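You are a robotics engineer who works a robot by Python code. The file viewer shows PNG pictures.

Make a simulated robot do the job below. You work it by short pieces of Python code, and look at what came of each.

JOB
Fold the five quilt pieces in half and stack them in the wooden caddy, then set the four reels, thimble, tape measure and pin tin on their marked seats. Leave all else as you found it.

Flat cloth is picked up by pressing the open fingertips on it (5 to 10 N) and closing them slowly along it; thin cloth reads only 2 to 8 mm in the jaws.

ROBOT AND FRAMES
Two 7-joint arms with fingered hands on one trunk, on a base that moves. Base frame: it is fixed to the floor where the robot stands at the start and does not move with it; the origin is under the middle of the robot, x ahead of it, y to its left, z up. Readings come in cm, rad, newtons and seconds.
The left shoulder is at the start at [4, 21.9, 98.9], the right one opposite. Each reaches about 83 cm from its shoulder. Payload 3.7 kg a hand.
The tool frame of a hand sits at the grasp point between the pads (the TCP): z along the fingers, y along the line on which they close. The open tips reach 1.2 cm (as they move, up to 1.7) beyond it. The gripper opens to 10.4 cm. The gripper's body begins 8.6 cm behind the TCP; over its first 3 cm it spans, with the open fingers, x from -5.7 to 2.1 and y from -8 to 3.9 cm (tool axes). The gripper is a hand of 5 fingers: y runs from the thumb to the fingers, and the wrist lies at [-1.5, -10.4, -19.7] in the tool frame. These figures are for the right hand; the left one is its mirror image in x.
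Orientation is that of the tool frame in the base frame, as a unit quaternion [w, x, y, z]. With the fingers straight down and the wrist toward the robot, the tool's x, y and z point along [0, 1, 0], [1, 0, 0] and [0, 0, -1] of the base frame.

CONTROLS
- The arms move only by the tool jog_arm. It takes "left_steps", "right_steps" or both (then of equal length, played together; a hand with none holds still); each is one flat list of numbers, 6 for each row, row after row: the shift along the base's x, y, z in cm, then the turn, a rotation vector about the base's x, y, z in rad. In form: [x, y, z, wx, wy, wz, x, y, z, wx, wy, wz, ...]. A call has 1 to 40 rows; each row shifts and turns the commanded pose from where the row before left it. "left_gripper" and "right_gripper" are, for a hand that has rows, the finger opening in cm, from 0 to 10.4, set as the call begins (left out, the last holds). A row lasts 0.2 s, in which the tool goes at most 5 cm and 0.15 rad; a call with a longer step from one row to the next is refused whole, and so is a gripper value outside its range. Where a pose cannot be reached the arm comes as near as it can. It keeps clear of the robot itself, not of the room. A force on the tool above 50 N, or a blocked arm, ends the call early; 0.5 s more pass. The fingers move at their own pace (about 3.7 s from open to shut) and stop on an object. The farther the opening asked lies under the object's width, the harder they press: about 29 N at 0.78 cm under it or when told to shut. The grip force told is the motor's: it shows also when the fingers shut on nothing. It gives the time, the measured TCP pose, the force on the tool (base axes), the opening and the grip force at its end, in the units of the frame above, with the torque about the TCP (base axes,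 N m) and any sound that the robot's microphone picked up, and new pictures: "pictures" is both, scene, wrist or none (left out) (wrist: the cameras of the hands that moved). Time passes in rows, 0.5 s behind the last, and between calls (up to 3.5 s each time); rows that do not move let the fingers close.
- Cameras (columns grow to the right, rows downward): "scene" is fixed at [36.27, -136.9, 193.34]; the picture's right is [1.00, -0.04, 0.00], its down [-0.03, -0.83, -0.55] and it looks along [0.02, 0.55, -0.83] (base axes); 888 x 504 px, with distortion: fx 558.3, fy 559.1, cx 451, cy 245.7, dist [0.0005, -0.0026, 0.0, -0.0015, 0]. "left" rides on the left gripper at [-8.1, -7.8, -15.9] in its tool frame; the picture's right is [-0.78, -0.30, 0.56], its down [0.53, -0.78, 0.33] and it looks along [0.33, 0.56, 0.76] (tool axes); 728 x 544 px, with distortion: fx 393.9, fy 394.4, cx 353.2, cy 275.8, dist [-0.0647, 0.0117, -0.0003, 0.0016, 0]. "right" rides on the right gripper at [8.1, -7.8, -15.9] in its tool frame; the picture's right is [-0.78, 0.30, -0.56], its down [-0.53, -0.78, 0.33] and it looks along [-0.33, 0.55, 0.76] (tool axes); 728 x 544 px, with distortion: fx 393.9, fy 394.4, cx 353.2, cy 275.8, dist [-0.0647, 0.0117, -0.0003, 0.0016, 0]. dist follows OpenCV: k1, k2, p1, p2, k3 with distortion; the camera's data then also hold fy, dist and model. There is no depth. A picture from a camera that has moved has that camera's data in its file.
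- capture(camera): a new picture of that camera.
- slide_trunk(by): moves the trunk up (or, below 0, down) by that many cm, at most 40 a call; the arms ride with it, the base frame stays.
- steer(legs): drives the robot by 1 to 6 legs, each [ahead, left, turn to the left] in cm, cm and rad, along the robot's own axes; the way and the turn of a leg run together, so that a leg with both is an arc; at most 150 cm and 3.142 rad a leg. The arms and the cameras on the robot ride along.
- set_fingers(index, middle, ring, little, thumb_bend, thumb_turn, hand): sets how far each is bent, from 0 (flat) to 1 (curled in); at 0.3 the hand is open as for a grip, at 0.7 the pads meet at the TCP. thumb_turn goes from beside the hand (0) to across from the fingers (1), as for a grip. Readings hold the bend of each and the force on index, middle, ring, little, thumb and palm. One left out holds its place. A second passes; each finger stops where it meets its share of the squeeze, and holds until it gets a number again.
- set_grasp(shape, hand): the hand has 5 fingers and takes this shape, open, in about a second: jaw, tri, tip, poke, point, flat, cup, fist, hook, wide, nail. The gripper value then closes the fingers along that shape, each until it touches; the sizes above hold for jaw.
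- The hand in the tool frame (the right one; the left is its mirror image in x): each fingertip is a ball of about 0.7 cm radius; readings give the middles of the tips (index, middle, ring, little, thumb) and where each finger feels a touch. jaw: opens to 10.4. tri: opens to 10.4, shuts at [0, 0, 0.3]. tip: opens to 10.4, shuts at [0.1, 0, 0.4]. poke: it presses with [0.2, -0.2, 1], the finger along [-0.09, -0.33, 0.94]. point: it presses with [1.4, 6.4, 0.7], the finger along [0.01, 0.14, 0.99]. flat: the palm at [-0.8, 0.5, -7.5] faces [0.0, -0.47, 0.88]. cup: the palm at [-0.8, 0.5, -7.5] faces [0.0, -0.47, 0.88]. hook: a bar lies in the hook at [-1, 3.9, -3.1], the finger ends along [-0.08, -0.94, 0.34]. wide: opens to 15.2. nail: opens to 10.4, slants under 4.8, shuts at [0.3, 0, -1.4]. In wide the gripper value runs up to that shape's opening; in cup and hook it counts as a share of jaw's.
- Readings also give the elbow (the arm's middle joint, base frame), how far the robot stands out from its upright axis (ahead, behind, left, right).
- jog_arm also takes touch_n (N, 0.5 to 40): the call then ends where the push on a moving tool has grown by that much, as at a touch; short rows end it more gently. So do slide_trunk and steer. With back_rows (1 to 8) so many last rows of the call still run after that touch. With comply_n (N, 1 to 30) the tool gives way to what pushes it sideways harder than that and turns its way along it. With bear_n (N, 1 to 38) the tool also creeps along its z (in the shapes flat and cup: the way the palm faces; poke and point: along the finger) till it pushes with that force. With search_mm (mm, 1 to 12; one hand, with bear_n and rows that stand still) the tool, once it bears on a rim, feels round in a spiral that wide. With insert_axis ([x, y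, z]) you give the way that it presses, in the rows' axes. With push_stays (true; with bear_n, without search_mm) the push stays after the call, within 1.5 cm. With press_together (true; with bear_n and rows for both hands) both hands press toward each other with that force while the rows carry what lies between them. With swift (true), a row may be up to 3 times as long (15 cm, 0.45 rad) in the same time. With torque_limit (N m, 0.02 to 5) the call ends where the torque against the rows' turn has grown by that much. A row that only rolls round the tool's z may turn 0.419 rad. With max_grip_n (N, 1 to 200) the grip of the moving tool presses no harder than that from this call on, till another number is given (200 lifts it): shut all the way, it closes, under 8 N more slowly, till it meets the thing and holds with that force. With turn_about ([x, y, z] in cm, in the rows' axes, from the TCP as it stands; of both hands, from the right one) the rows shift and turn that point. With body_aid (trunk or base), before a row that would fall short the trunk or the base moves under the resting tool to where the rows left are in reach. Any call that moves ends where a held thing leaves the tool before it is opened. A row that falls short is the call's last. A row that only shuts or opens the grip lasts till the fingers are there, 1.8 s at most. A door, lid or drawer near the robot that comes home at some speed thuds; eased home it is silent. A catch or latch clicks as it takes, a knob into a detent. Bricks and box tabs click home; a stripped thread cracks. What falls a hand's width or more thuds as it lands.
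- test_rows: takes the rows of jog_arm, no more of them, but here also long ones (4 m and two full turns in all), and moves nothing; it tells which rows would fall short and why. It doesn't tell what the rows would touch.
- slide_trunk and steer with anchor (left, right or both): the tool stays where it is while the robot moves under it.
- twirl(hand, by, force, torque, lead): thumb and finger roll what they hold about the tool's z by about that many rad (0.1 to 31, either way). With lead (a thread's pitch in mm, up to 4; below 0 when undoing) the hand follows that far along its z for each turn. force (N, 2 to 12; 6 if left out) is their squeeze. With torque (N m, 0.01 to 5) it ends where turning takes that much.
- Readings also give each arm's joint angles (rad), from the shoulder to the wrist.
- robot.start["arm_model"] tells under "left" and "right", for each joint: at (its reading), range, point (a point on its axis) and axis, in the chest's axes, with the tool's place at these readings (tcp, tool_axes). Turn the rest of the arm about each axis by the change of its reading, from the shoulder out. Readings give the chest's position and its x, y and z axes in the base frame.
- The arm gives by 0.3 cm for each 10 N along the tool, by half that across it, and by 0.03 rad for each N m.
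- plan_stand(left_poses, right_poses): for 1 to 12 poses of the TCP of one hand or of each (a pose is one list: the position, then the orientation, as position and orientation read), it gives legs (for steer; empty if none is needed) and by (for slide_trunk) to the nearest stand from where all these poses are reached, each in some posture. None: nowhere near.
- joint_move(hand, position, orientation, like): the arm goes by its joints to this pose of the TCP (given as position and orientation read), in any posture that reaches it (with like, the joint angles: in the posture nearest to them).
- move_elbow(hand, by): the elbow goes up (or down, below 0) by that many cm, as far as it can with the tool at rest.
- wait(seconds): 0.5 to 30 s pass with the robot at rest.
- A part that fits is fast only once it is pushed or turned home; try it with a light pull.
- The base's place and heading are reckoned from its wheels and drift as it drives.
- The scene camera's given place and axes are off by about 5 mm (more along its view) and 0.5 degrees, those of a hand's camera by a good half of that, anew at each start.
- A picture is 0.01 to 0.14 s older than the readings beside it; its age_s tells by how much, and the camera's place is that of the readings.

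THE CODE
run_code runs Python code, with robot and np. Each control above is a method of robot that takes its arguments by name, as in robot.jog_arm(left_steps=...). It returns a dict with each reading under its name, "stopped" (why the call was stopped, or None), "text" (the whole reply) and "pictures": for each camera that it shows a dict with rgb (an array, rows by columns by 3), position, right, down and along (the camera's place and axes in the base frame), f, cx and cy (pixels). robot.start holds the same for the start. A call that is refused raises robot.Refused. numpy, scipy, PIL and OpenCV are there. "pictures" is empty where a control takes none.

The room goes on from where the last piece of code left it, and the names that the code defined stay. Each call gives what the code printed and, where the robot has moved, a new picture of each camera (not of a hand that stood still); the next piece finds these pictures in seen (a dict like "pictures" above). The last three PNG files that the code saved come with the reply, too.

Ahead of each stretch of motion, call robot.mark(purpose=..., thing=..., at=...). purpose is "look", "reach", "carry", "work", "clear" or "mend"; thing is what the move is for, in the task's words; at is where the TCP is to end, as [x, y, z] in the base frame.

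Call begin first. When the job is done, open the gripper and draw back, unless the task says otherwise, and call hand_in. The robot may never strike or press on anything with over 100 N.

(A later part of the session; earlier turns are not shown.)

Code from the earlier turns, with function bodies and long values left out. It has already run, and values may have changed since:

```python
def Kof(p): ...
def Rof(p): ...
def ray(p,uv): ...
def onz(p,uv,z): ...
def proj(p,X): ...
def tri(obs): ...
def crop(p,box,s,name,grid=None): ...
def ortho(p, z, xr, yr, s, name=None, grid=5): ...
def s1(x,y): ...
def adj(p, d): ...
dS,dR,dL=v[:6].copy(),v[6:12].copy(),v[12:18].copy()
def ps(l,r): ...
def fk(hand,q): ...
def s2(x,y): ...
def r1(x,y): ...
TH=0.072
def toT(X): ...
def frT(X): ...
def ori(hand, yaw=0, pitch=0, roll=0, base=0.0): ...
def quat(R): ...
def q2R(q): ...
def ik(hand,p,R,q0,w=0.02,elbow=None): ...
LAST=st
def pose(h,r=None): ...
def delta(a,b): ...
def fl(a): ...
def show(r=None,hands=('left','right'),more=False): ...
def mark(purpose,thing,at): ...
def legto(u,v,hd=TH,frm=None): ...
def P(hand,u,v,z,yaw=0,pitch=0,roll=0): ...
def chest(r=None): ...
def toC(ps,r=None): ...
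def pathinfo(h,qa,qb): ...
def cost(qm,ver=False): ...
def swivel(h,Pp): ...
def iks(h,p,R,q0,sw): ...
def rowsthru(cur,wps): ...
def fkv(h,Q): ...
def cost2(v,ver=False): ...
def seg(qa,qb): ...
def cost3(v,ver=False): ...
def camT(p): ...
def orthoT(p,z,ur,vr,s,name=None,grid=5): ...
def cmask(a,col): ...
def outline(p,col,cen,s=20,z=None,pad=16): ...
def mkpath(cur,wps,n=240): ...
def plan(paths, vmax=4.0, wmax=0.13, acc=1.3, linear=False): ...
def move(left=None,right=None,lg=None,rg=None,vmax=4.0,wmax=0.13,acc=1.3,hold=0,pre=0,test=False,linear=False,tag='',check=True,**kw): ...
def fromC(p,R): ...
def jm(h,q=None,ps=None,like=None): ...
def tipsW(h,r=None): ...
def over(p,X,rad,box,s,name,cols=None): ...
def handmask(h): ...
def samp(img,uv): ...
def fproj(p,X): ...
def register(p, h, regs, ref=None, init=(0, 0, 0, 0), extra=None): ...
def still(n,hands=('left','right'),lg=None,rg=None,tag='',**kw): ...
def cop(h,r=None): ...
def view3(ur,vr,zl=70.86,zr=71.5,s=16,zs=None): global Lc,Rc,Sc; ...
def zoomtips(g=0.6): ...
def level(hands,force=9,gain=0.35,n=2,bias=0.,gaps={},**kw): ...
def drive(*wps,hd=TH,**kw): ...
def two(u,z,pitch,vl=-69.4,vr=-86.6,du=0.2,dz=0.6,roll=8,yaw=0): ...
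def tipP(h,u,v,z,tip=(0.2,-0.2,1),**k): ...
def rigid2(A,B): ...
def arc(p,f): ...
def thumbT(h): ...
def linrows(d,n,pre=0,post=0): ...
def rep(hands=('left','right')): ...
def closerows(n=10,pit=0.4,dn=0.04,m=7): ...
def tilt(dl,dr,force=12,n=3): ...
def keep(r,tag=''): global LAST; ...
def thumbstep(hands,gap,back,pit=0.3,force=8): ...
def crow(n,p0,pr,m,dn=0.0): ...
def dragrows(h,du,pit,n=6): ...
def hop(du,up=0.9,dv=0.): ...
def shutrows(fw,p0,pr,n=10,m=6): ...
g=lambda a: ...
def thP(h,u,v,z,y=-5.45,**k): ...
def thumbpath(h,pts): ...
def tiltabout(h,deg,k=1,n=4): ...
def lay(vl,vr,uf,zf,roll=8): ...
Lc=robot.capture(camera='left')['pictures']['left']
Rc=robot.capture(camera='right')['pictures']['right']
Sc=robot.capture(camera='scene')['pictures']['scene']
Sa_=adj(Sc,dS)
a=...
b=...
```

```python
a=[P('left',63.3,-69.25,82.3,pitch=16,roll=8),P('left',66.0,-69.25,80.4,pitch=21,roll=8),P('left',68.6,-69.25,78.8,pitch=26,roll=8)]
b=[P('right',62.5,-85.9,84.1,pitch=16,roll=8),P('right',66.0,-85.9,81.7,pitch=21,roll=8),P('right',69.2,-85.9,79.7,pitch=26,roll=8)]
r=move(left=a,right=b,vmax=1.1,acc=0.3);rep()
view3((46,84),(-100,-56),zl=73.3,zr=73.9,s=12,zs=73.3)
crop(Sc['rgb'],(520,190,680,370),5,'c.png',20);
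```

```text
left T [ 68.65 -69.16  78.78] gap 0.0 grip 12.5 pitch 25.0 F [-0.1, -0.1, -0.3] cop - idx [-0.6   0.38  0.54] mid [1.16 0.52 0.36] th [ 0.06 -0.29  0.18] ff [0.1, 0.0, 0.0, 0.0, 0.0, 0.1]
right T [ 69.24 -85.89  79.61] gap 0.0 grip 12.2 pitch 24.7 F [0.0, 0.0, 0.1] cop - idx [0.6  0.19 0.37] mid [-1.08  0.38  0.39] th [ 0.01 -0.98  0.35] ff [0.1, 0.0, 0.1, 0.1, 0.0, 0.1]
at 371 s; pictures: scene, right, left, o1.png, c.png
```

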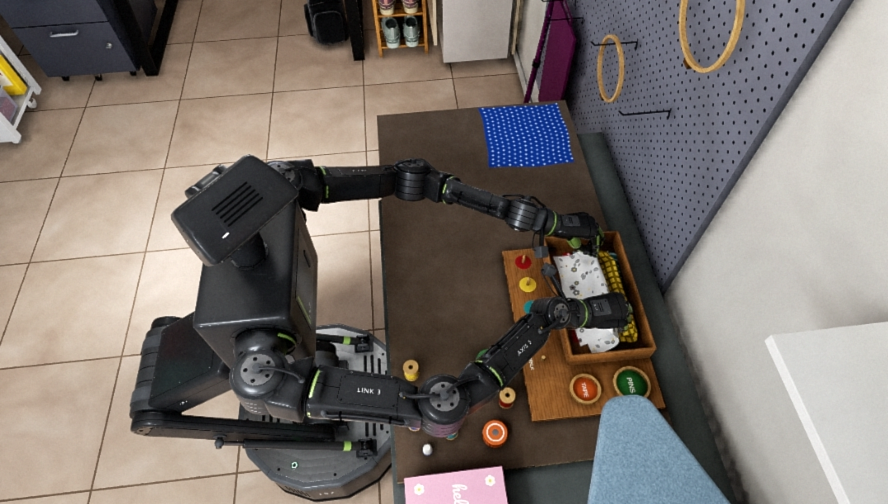

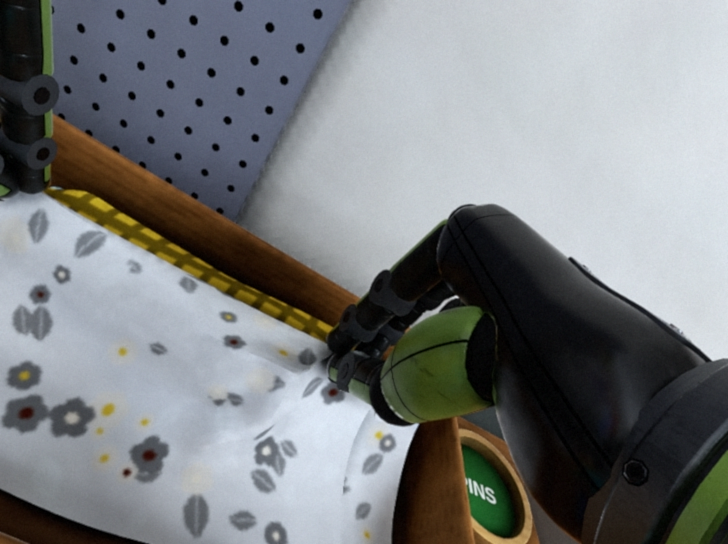

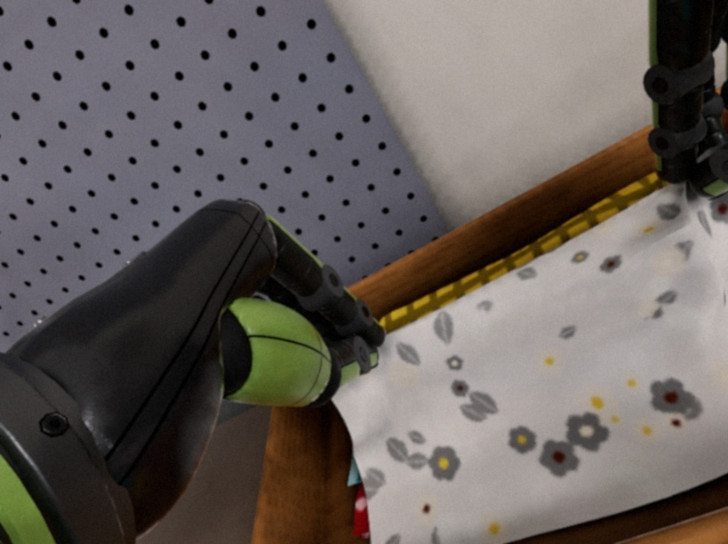

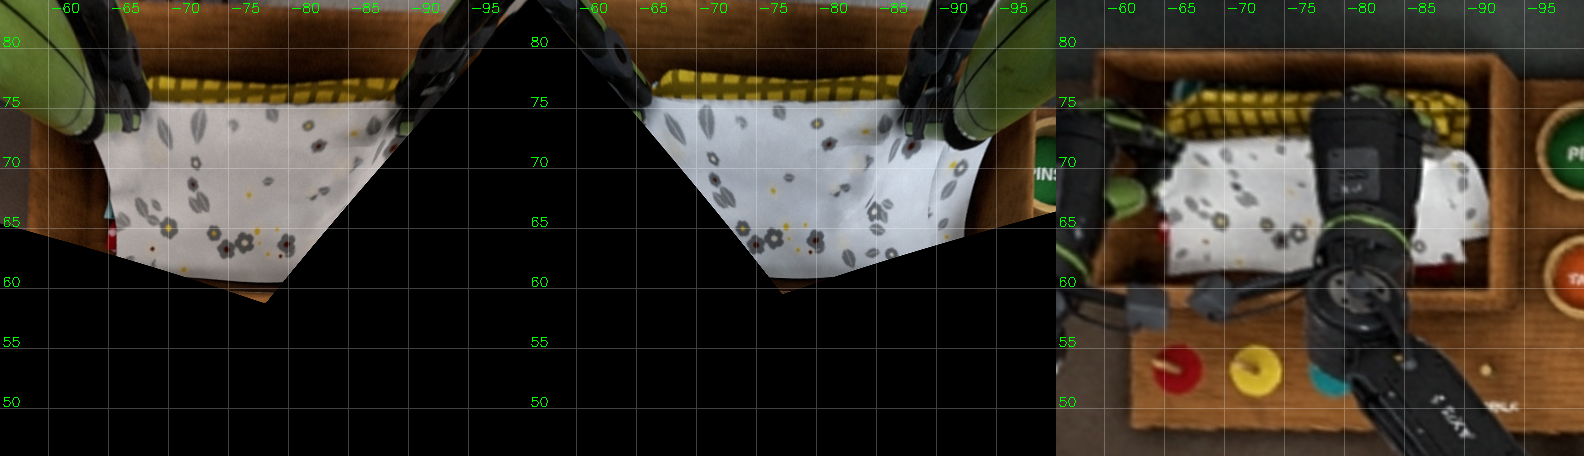

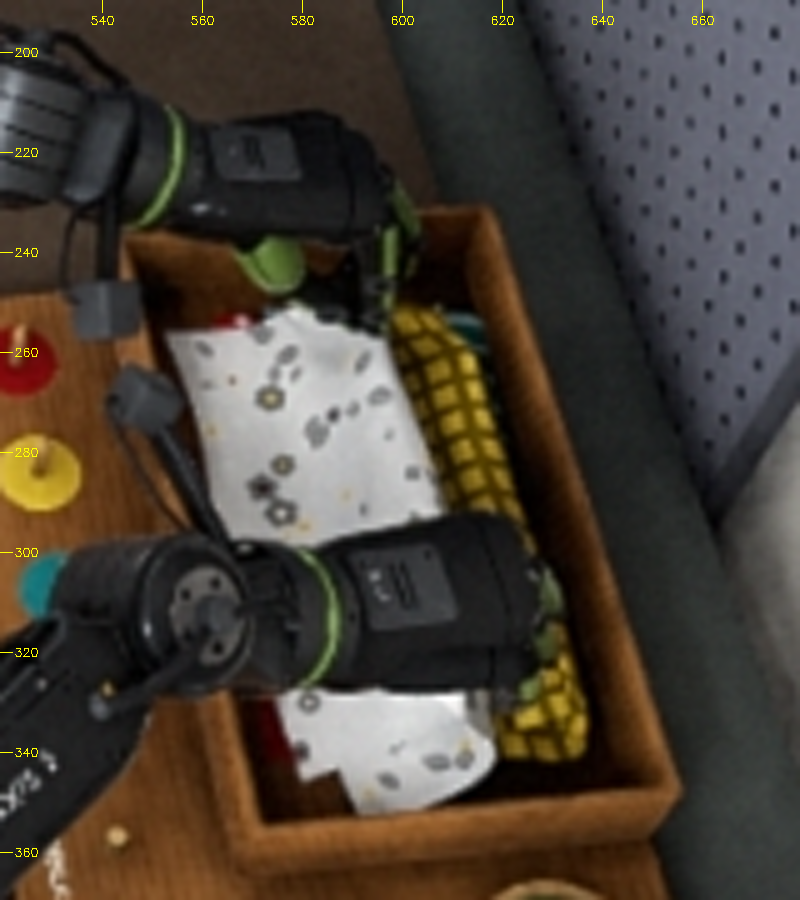

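```python
a=[P('left',70.6,-69.25,77.0,pitch=29,roll=8)]
b=[P('right',71.2,-85.9,77.7,pitch=29,roll=8)]
r=move(left=a,right=b,vmax=0.9,acc=0.3);rep()
mark('clear','white quilt piece',frT([69,-85.9,86]))
a=[P('left',71.1,-69.25,77.4,pitch=29,roll=8)]
b=[P('right',71.7,-85.9,78.1,pitch=29,roll=8)]
r=move(left=a,right=b,lg=2.0,rg=2.0,vmax=0.2,acc=0.1,pre=1);rep()
view3((46,84),(-100,-56),zl=73.3,zr=73.9,s=12,zs=73.3)
crop(Sc['rgb'],(520,190,680,370),5,'c.png',20);
```

```text
left T [ 70.6  -69.3   76.99] gap 0.0 grip 12.2 pitch 27.5 F [0.3, 0.3, 0.1] cop - idx [-0.6   0.38  0.54] mid [1.16 0.52 0.36] th [ 0.06 -0.29  0.18] ff [0.1, 0.0, 0.1, 0.0, 0.1, 0.0]
right T [ 71.26 -85.92  77.8 ] gap 0.0 grip 12.5 pitch 27.7 F [0.3, 0.5, 0.1] cop - idx [0.6  0.19 0.37] mid [-1.08  0.38  0.39] th [ 0.01 -0.98  0.35] ff [0.1, 0.1, 0.1, 0.1, 0.0, 0.0]
left T [ 71.12 -69.23  77.35] gap 1.91 grip 0.1 pitch 27.5 F [0.0, 0.5, -0.2] cop - idx [-0.52  1.6   0.36] mid [1.1  1.68 0.48] th [ 0.06 -1.86  0.28] ff [0.0, 0.0, 0.0, 0.1, 0.0, 0.1]
right T [ 71.72 -85.87  78.03] gap 2.03 grip 0.0 pitch 27.6 F [0.1, -0.4, 0.2] cop - idx [0.58 1.65 0.41] mid [-1.1   1.78  0.38] th [-0.07 -1.84  0.35] ff [0.1, 0.0, 0.0, 0.0, 0.1, 0.0]
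at 375 s; pictures: scene, right, left, o1.png, c.png
```

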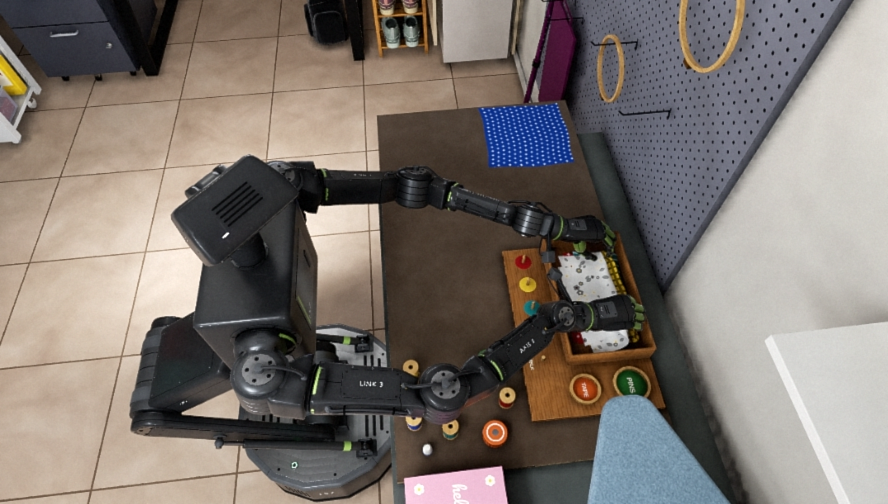

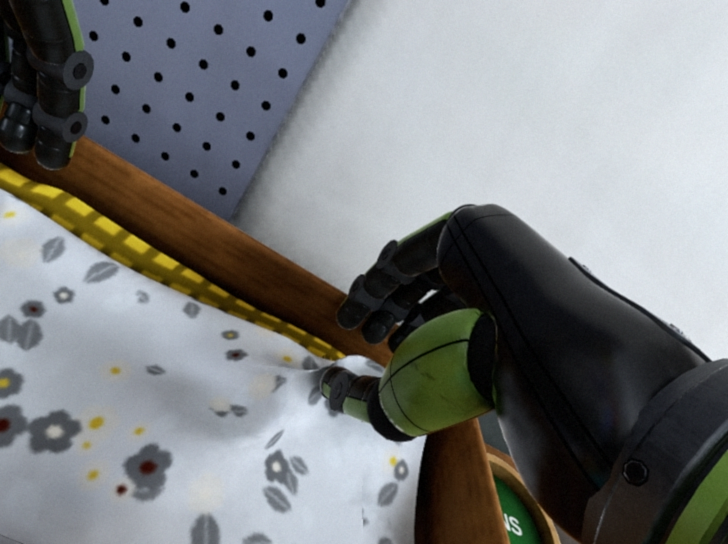

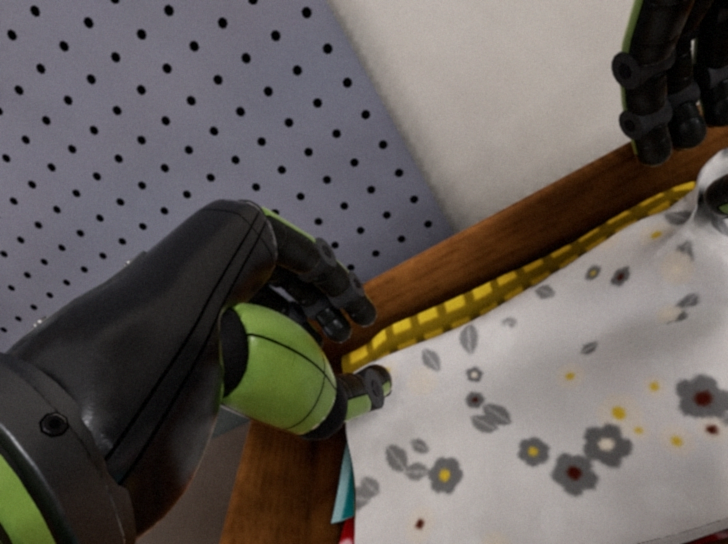

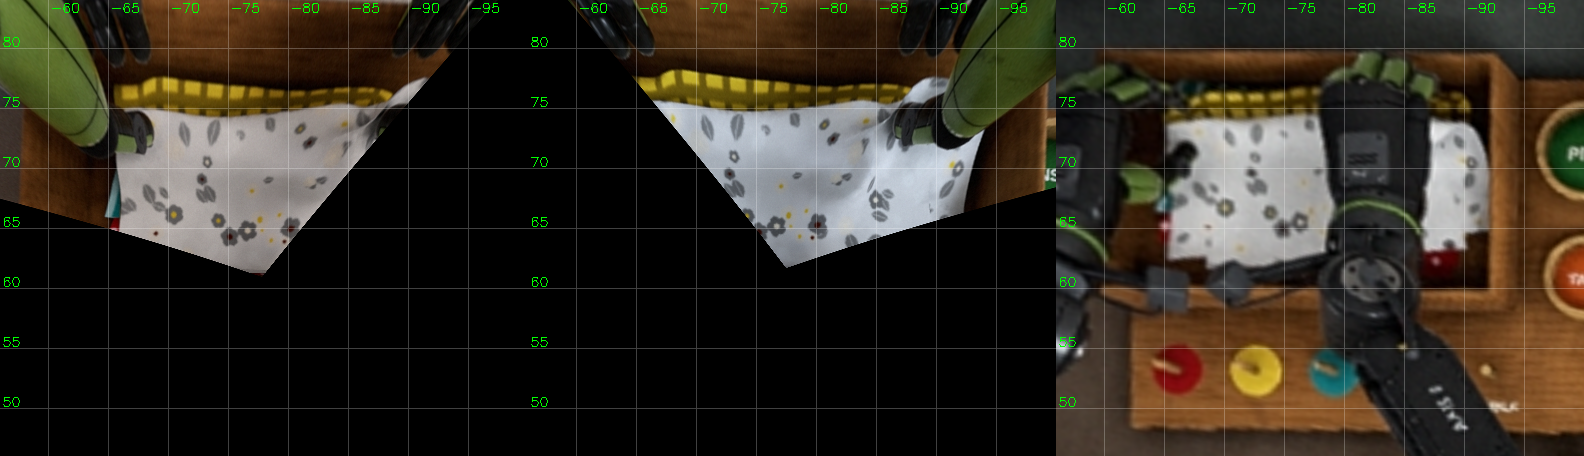

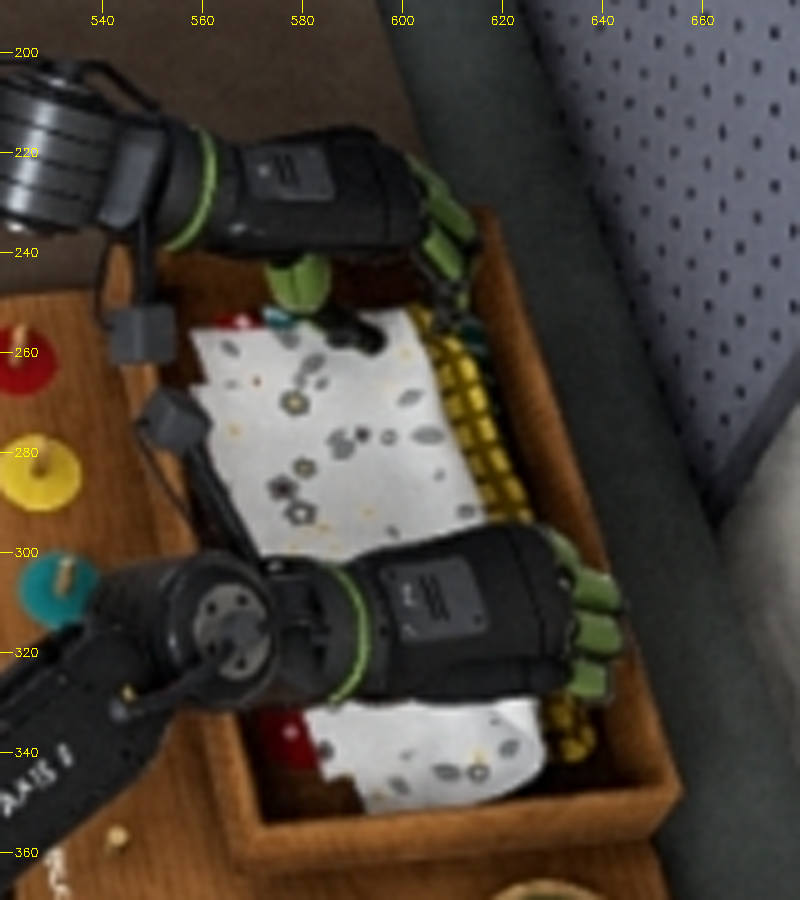

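```python
mark('clear','white quilt piece',frT([61,-87.5,84.6]))
a=[P('left',71.0,-69.25,80.0,pitch=27,roll=8),P('left',67,-69.8,83.3,pitch=17,roll=7),P('left',61.3,-70.2,84.0,pitch=4,roll=6.5)]
b=[P('right',71.5,-85.9,80.7,pitch=27,roll=8),P('right',67,-86.7,83.9,pitch=17,roll=7),P('right',61.0,-87.5,84.6,pitch=4,roll=6.5)]
r=move(left=a,right=b,vmax=2.5,acc=0.5);rep();print(toT(LAST['right_elbow']))
view3((46,84),(-100,-56),zl=73.8,zr=74.4,s=12,zs=73.8)
crop(Sc['rgb'],(520,190,680,370),5,'c.png',20);
```

```text
left T [ 61.22 -70.19  84.08] gap 1.91 grip 0.1 pitch 3.9 F [0.4, 0.4, 0.0] cop - idx [-0.52  1.6   0.36] mid [1.1  1.68 0.48] th [ 0.06 -1.86  0.28] ff [0.0, 0.0, 0.1, 0.0, 0.0, 0.0]
right T [ 60.89 -87.53  84.68] gap 2.03 grip 0.1 pitch 3.7 F [0.2, 0.3, 0.0] cop - idx [0.58 1.65 0.41] mid [-1.1   1.78  0.38] th [-0.07 -1.84  0.35] ff [0.0, 0.1, 0.0, 0.1, 0.0, 0.1]
[  26.36 -109.98  101.3 ]
at 377 s; pictures: scene, right, left, o1.png, c.png
```

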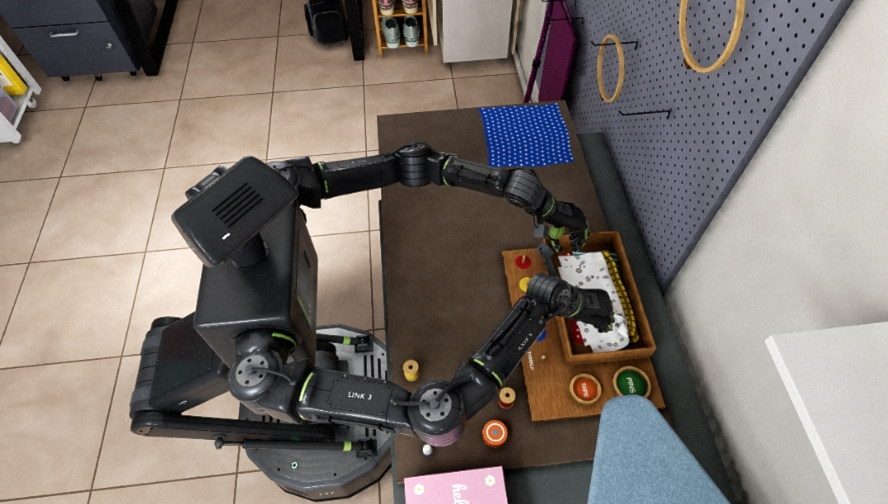

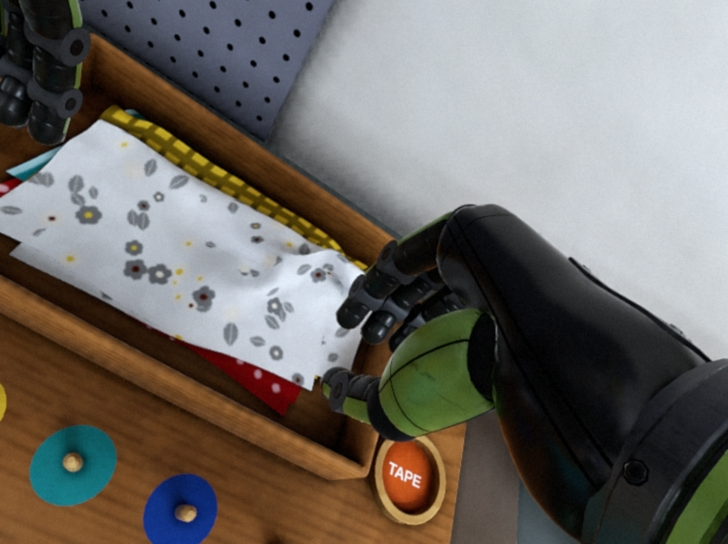

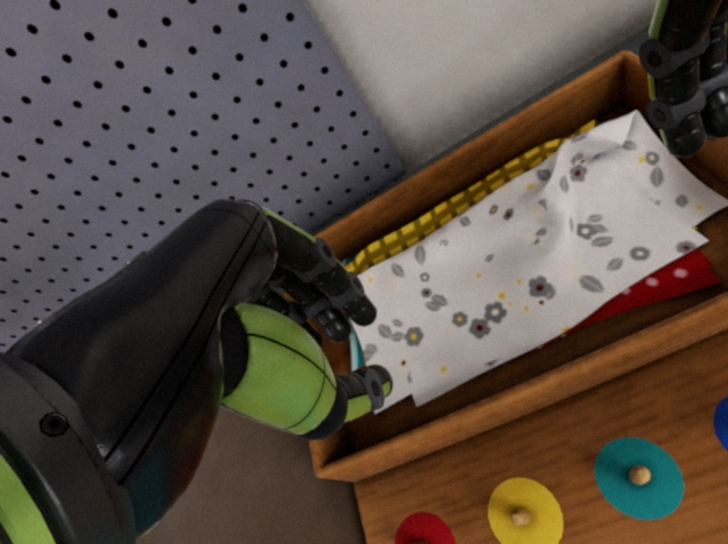

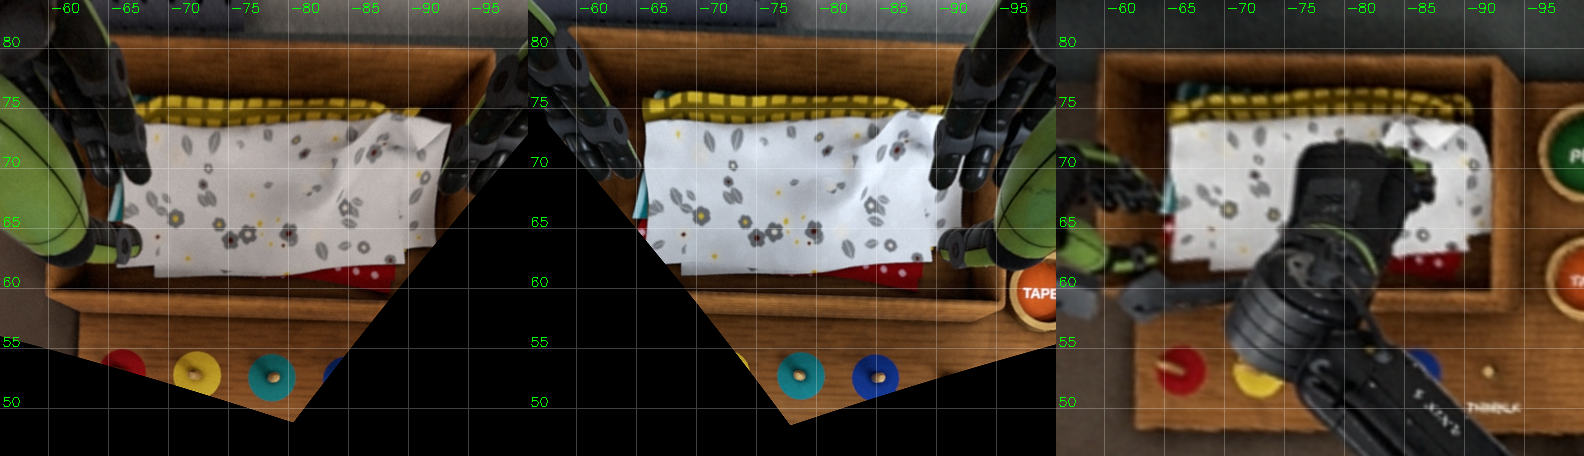

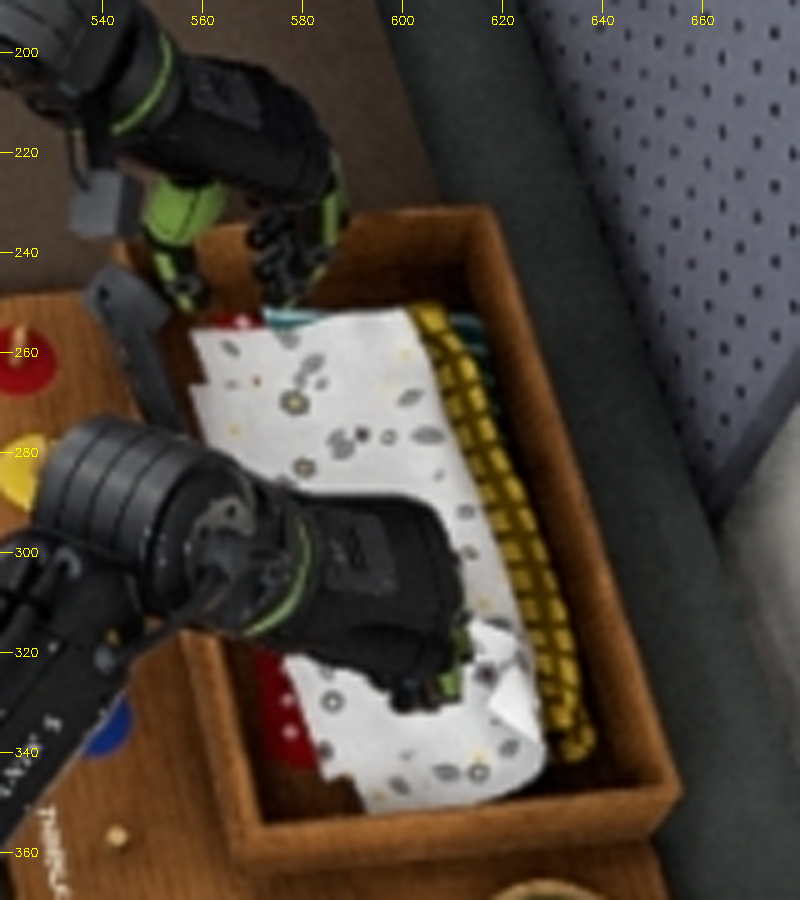

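```python
Lw,Rw,Sw=Lc,Rc,Sc
for n,l,rr in [('flowerB',(540,287),(203,297)),('flowerA',(414,336),(88,214)),('red',(509,214),(256,240)),('leafL',(420,255),(179,181)),('redR',(578,173),(318,274)),('whiteR',(587,231),(276,305)),('nr',(709,241),(310,391)),('bl',(417,406),(10,255)),('tealpeg',(639,474),(72,462)),('yl',(583,164),(329,270))]:
    X,res=tri([(Lc,l),(Rc,rr)]);print(n,toT(X),res)
a=crop(Rc['rgb'],(0,80,440,544),2,'a.png',20)
b=crop(Lc['rgb'],(300,40,728,544),2,'b.png',20)
```

```text
flowerB [ 63.98 -79.86  75.54] [0.19 0.19]
flowerA [ 64.75 -71.2   76.37] [0.24 0.24]
red [ 69.55 -80.91  76.48] [0.23 0.23]
leafL [ 70.34 -74.11  76.68] [0.33 0.33]
redR [ 69.91 -86.28  76.17] [0.29 0.29]
whiteR [ 66.41 -84.56  74.84] [0.32 0.32]
nr [ 62.21 -89.74  73.79] [0.18 0.18]
bl [ 60.52 -69.4   75.56] [0.15 0.15]
tealpeg [ 52.66 -78.65  75.24] [0.05 0.05]
yl [ 70.05 -86.74  76.87] [0.46 0.46]
at 377 s; pictures: a.png, b.png
```

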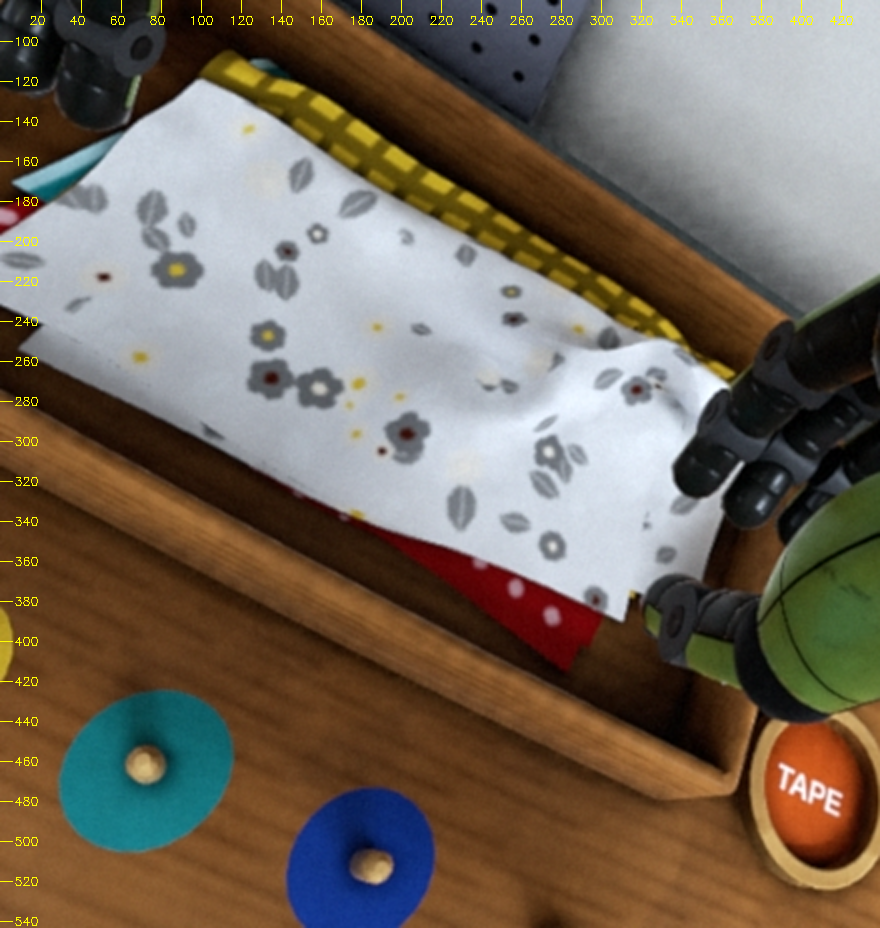

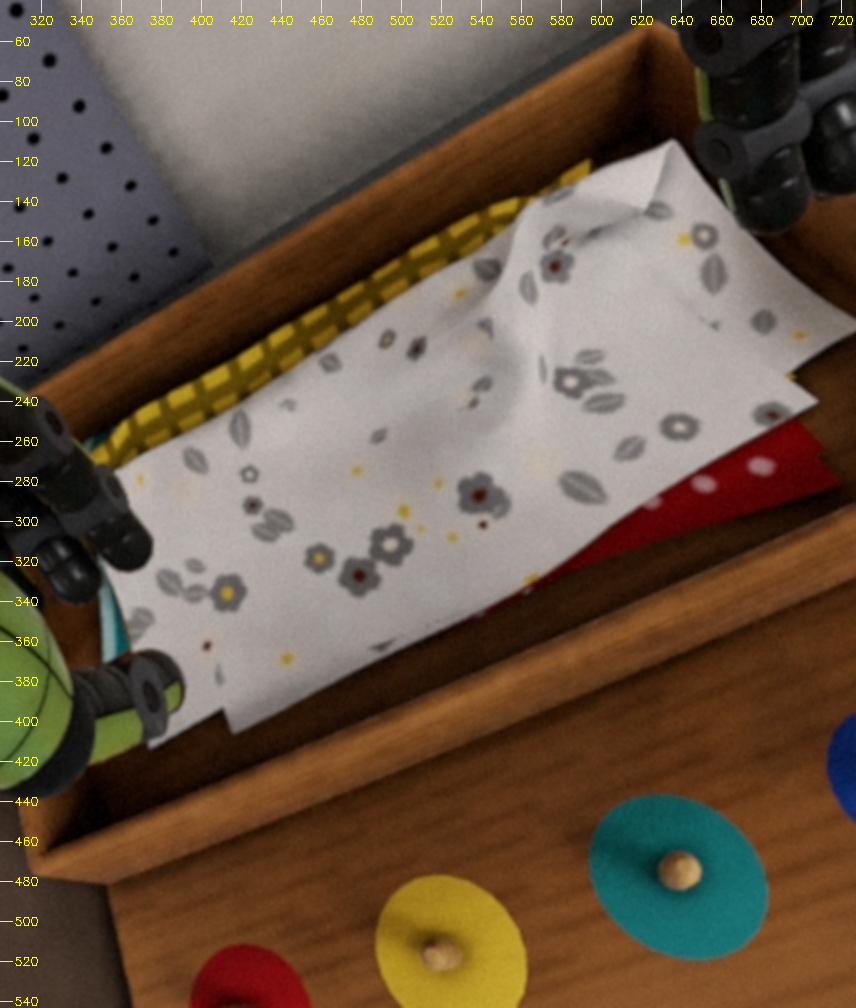

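```python
mark('reach','blue quilt piece',frT([60.5,-28.6,84.6]))
r=drive((-9.6,-57),(-9.8,-37),(-8.3,-19.8),hd=TH);rep();print(toT(list(LAST['robot x, y, heading'][:2])+[0]),LAST['robot x, y, heading'],toT(LAST['right_elbow']))
view3((46,80),(-37,-3),s=15)
```

```text
left T [ 60.57 -11.83  84.04] gap 1.91 grip 0.0 pitch 4.0 F [0.1, 0.3, 0.1] cop - idx [-0.52  1.6   0.36] mid [1.1  1.68 0.48] th [ 0.06 -1.86  0.28] ff [0.0, 0.1, 0.0, 0.0, 0.1, 0.1]
right T [ 60.39 -29.16  84.64] gap 2.03 grip 0.0 pitch 3.6 F [0.7, 0.3, 0.0] cop - idx [0.58 1.65 0.41] mid [-1.1   1.78  0.38] th [-0.07 -1.84  0.35] ff [0.0, 0.0, 0.0, 0.0, 0.0, 0.0]
[ -8.02 -20.03   0.  ] [-6.56, -20.56, 0.063] [ 26.14 -51.99 101.29]
at 382 s; pictures: scene, right, left, o1.png
```

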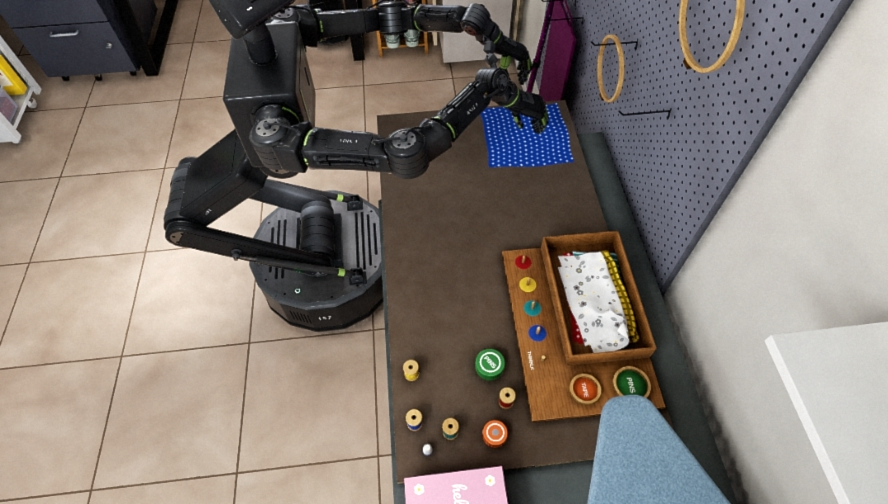

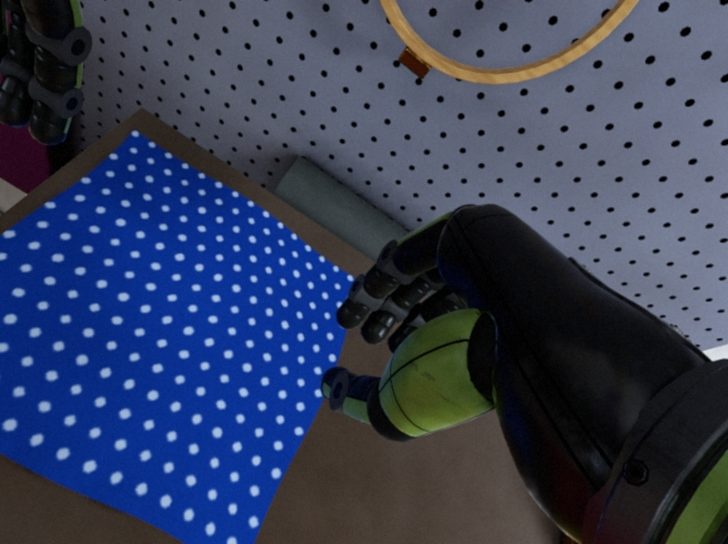

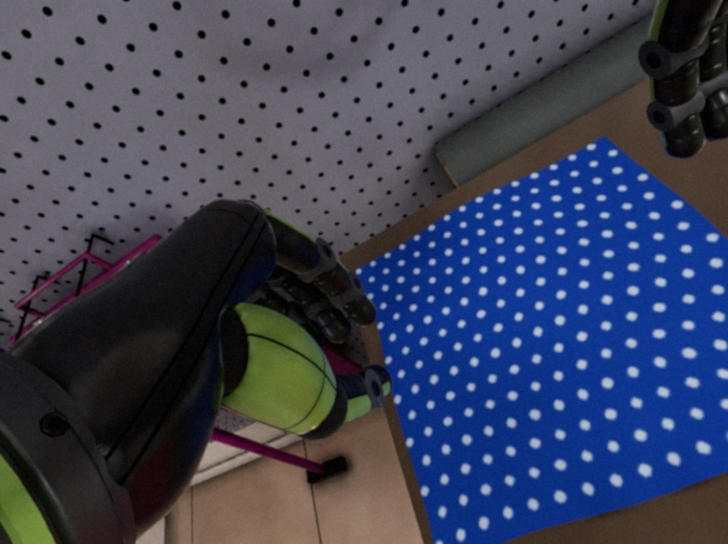

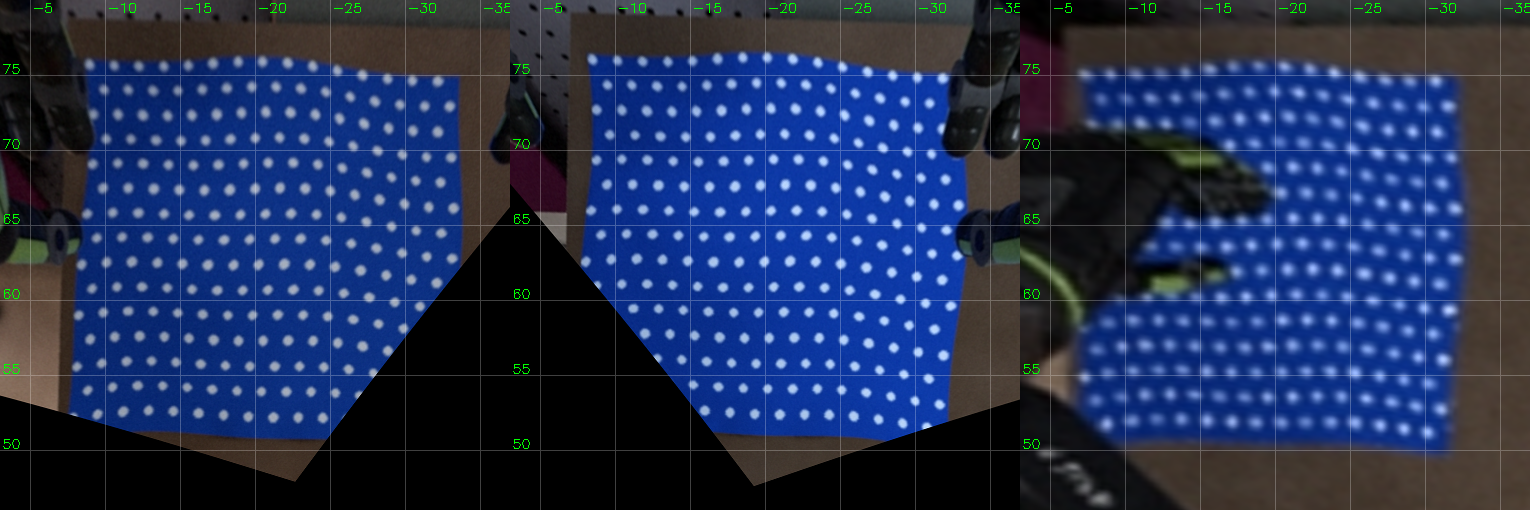

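```python
mark('reach','blue quilt piece',frT([62.8,-29.2,72.8]))
a=[P('left',63.4,-12.2,76,pitch=1.5,roll=6.5),P('left',63.75,-12.2,72.65,pitch=0.7,roll=6.5)]
b=[P('right',62.5,-29.2,76.6,pitch=1.5,roll=6.5),P('right',62.8,-29.2,73.2,pitch=0.7,roll=6.5)]
r=move(left=a,right=b,lg=3.2,rg=3.2,vmax=2.2,acc=0.45,max_grip_n=12);rep()
r=still(6,bear_n=9);rep()
view3((46,80),(-37,-3),s=15);zoomtips()
```

```text
left T [ 63.76 -12.23  72.64] gap 3.08 grip 0.1 pitch 1.2 F [-0.1, 0.3, 0.0] cop - idx [-0.58  2.32  0.4 ] mid [1.13 2.25 0.34] th [ 0.02 -2.34  0.24] ff [0.0, 0.0, 0.0, 0.0, 0.1, 0.0]
right T [ 62.81 -29.19  73.14] gap 3.16 grip 0.1 pitch 0.9 F [0.5, 0.0, -0.3] cop - idx [0.66 2.25 0.39] mid [-1.1   2.33  0.32] th [ 0.   -2.49  0.3 ] ff [0.0, 0.0, 0.1, 0.0, 0.0, 0.0]
left T [ 63.84 -12.31  72.15] gap 3.28 grip 0.1 pitch 0.9 F [0.1, 2.4, 8.3] cop [-0.36  0.28] idx [-0.58  2.32  0.4 ] mid [1.12 2.34 0.26] th [ 0.08 -2.37  0.27] ff [0.0, 0.1, 0.1, 0.0, 0.0, 0.0]
right T [ 62.88 -29.13  72.76] gap 3.24 grip 0.0 pitch 1.0 F [0.6, -2.1, 10.5] cop [-0.95 -0.36] idx [0.66 2.25 0.39] mid [-1.1   2.33  0.32] th [ 0.   -2.49  0.3 ] ff [0.0, 0.0, 0.1, 0.1, 0.0, 0.0]
at 386 s; pictures: scene, right, left, o1.png, t.png
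```

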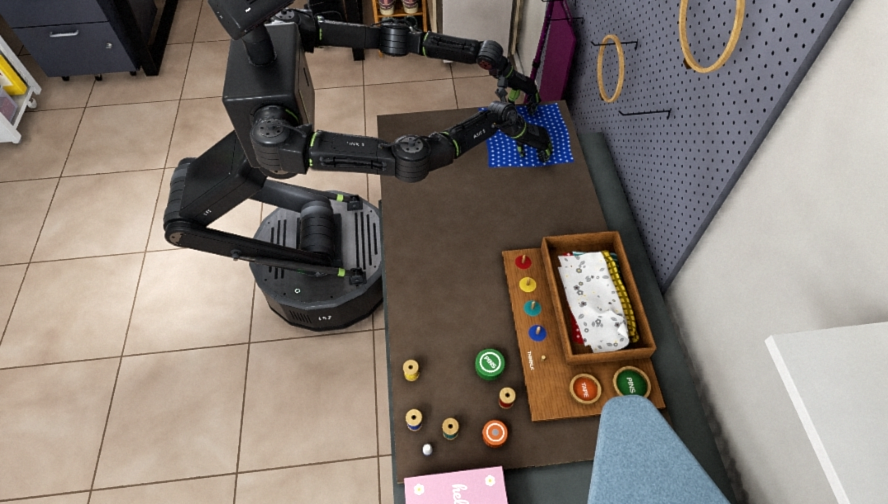

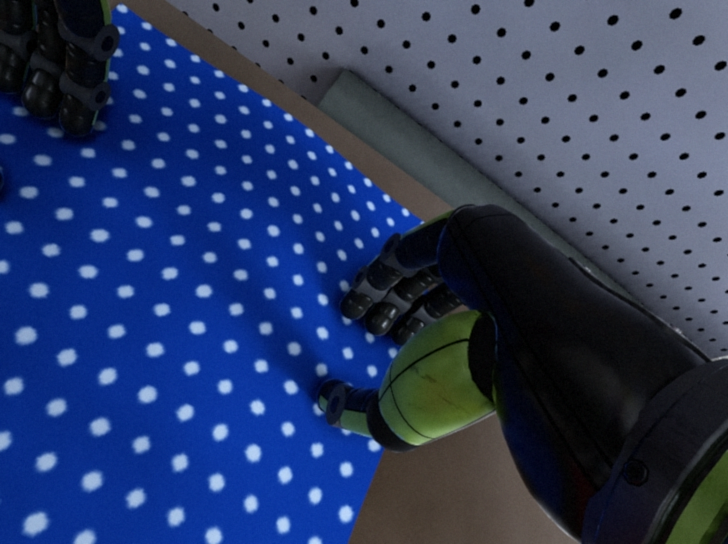

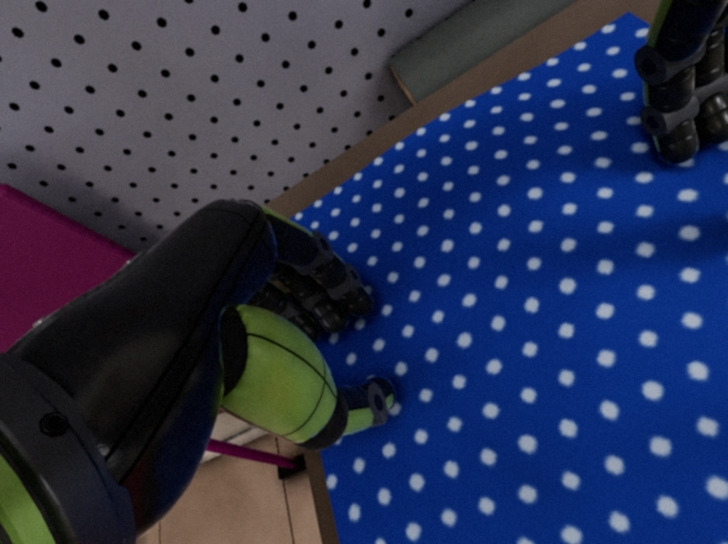

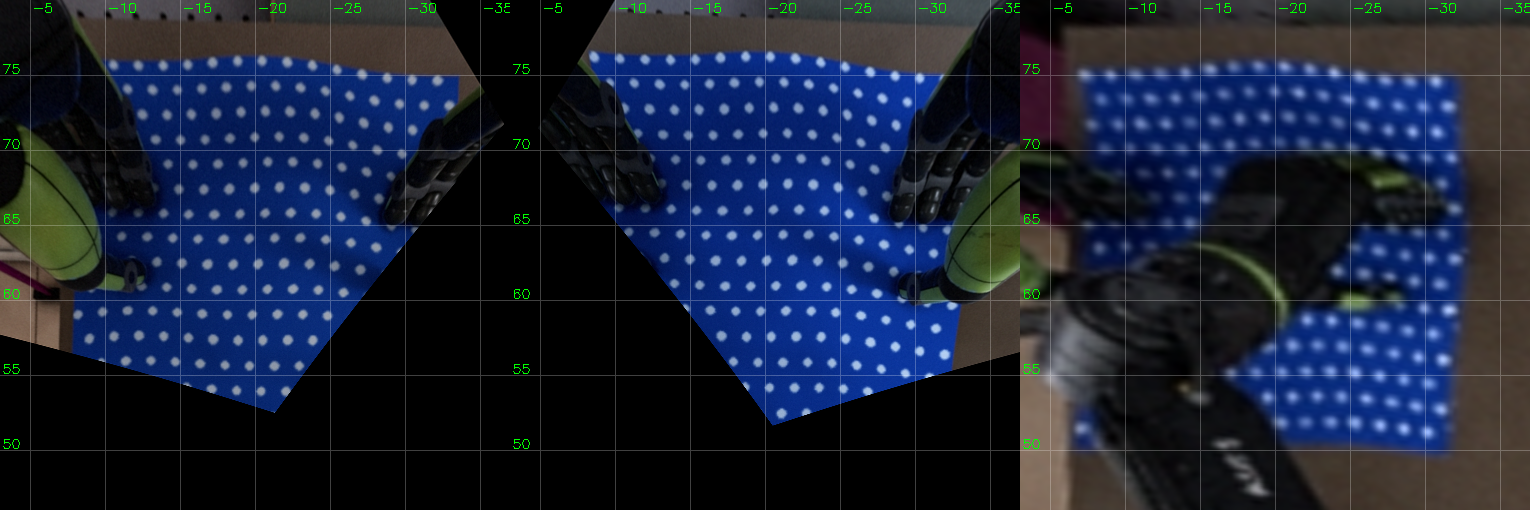

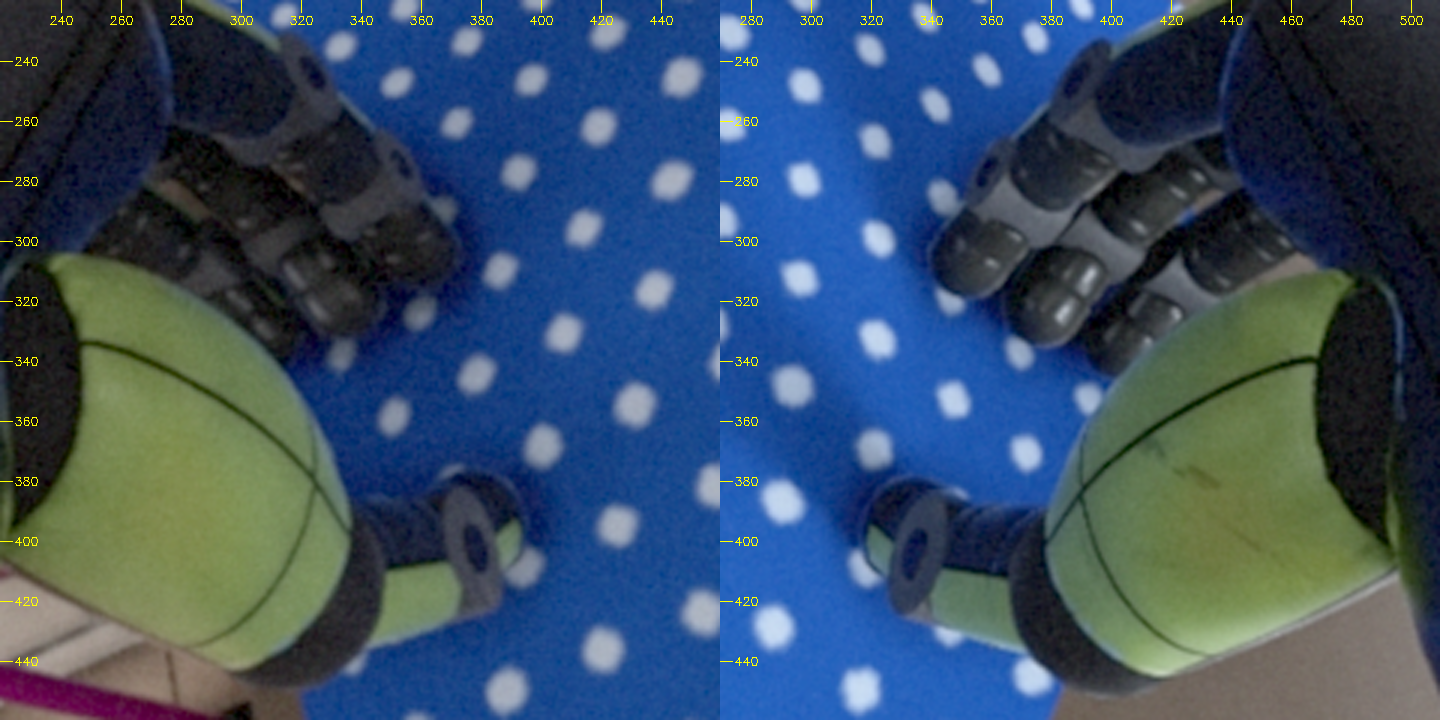

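```python
tilt(1.3,0.3,9,4);rep()
```

```text
left T [ 63.78 -12.27  72.17] gap 3.28 grip 0.0 pitch 1.9 F [-0.6, 1.8, 7.7] cop [-2.68 -0.61] idx [-0.58  2.32  0.4 ] mid [1.05 2.4  0.26] th [-0.01 -2.34  0.24] ff [0.0, 0.0, 0.1, 0.0, 0.0, 0.0]
right T [ 62.87 -29.13  72.77] gap 3.24 grip 0.1 pitch 1.4 F [-0.1, -2.1, 10.5] cop [-1.73 -0.3 ] idx [0.66 2.25 0.39] mid [-1.1   2.33  0.32] th [ 0.   -2.49  0.3 ] ff [0.1, 0.1, 0.0, 0.0, 0.0, 0.0]
left T [ 63.78 -12.27  72.17] gap 3.28 grip 0.0 pitch 1.9 F [-0.6, 1.8, 7.7] cop [-2.68 -0.61] idx [-0.58  2.32  0.4 ] mid [1.05 2.4  0.26] th [-0.01 -2.34  0.24] ff [0.0, 0.0, 0.1, 0.0, 0.0, 0.0]
right T [ 62.87 -29.13  72.77] gap 3.24 grip 0.1 pitch 1.4 F [-0.1, -2.1, 10.5] cop [-1.73 -0.3 ] idx [0.66 2.25 0.39] mid [-1.1   2.33  0.32] th [ 0.   -2.49  0.3 ] ff [0.1, 0.1, 0.0, 0.0, 0.0, 0.0]
at 387 s; pictures: scene
```

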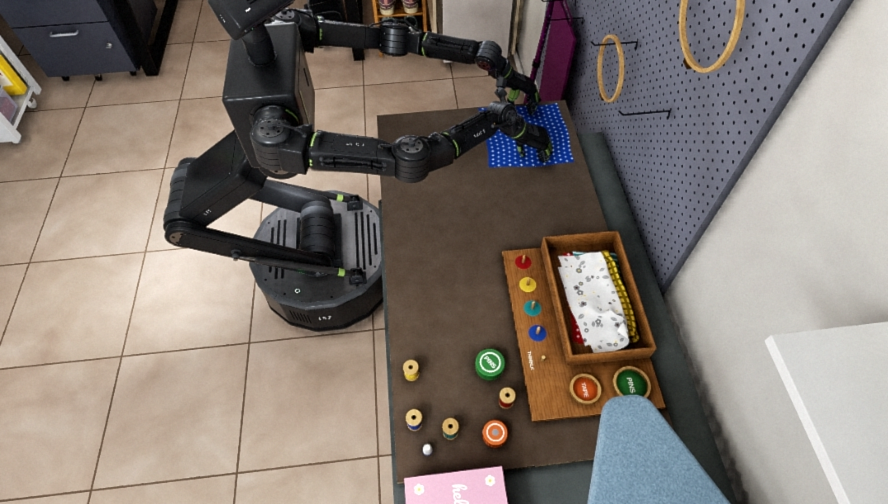

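```python
tilt(-0.55,0.0,9,3)
if cop('left')[0]>-2.1:
    for h in ('right','left'):
        r=keep(robot.set_fingers(thumb_bend=0.70,hand=h));print(r['stopped'])
    rep()
view3((46,80),(-37,-3),s=15);zoomtips()
```

```text
left T [ 63.78 -12.29  72.15] gap 3.28 grip 0.1 pitch 1.4 F [0.0, 2.5, 7.6] cop [-2.79 -0.33] idx [-0.58  2.32  0.4 ] mid [1.05 2.4  0.26] th [-0.01 -2.34  0.24] ff [0.0, 0.1, 0.1, 0.0, 0.0, 0.0]
right T [ 62.85 -29.16  72.77] gap 3.24 grip 0.0 pitch 1.2 F [-0.4, -2.3, 9.0] cop [-0.87 -0.41] idx [0.66 2.25 0.39] mid [-1.1   2.33  0.32] th [ 0.   -2.49  0.3 ] ff [0.0, 0.0, 0.0, 0.0, 0.1, 0.1]
at 388 s; pictures: scene, o1.png, t.png
```

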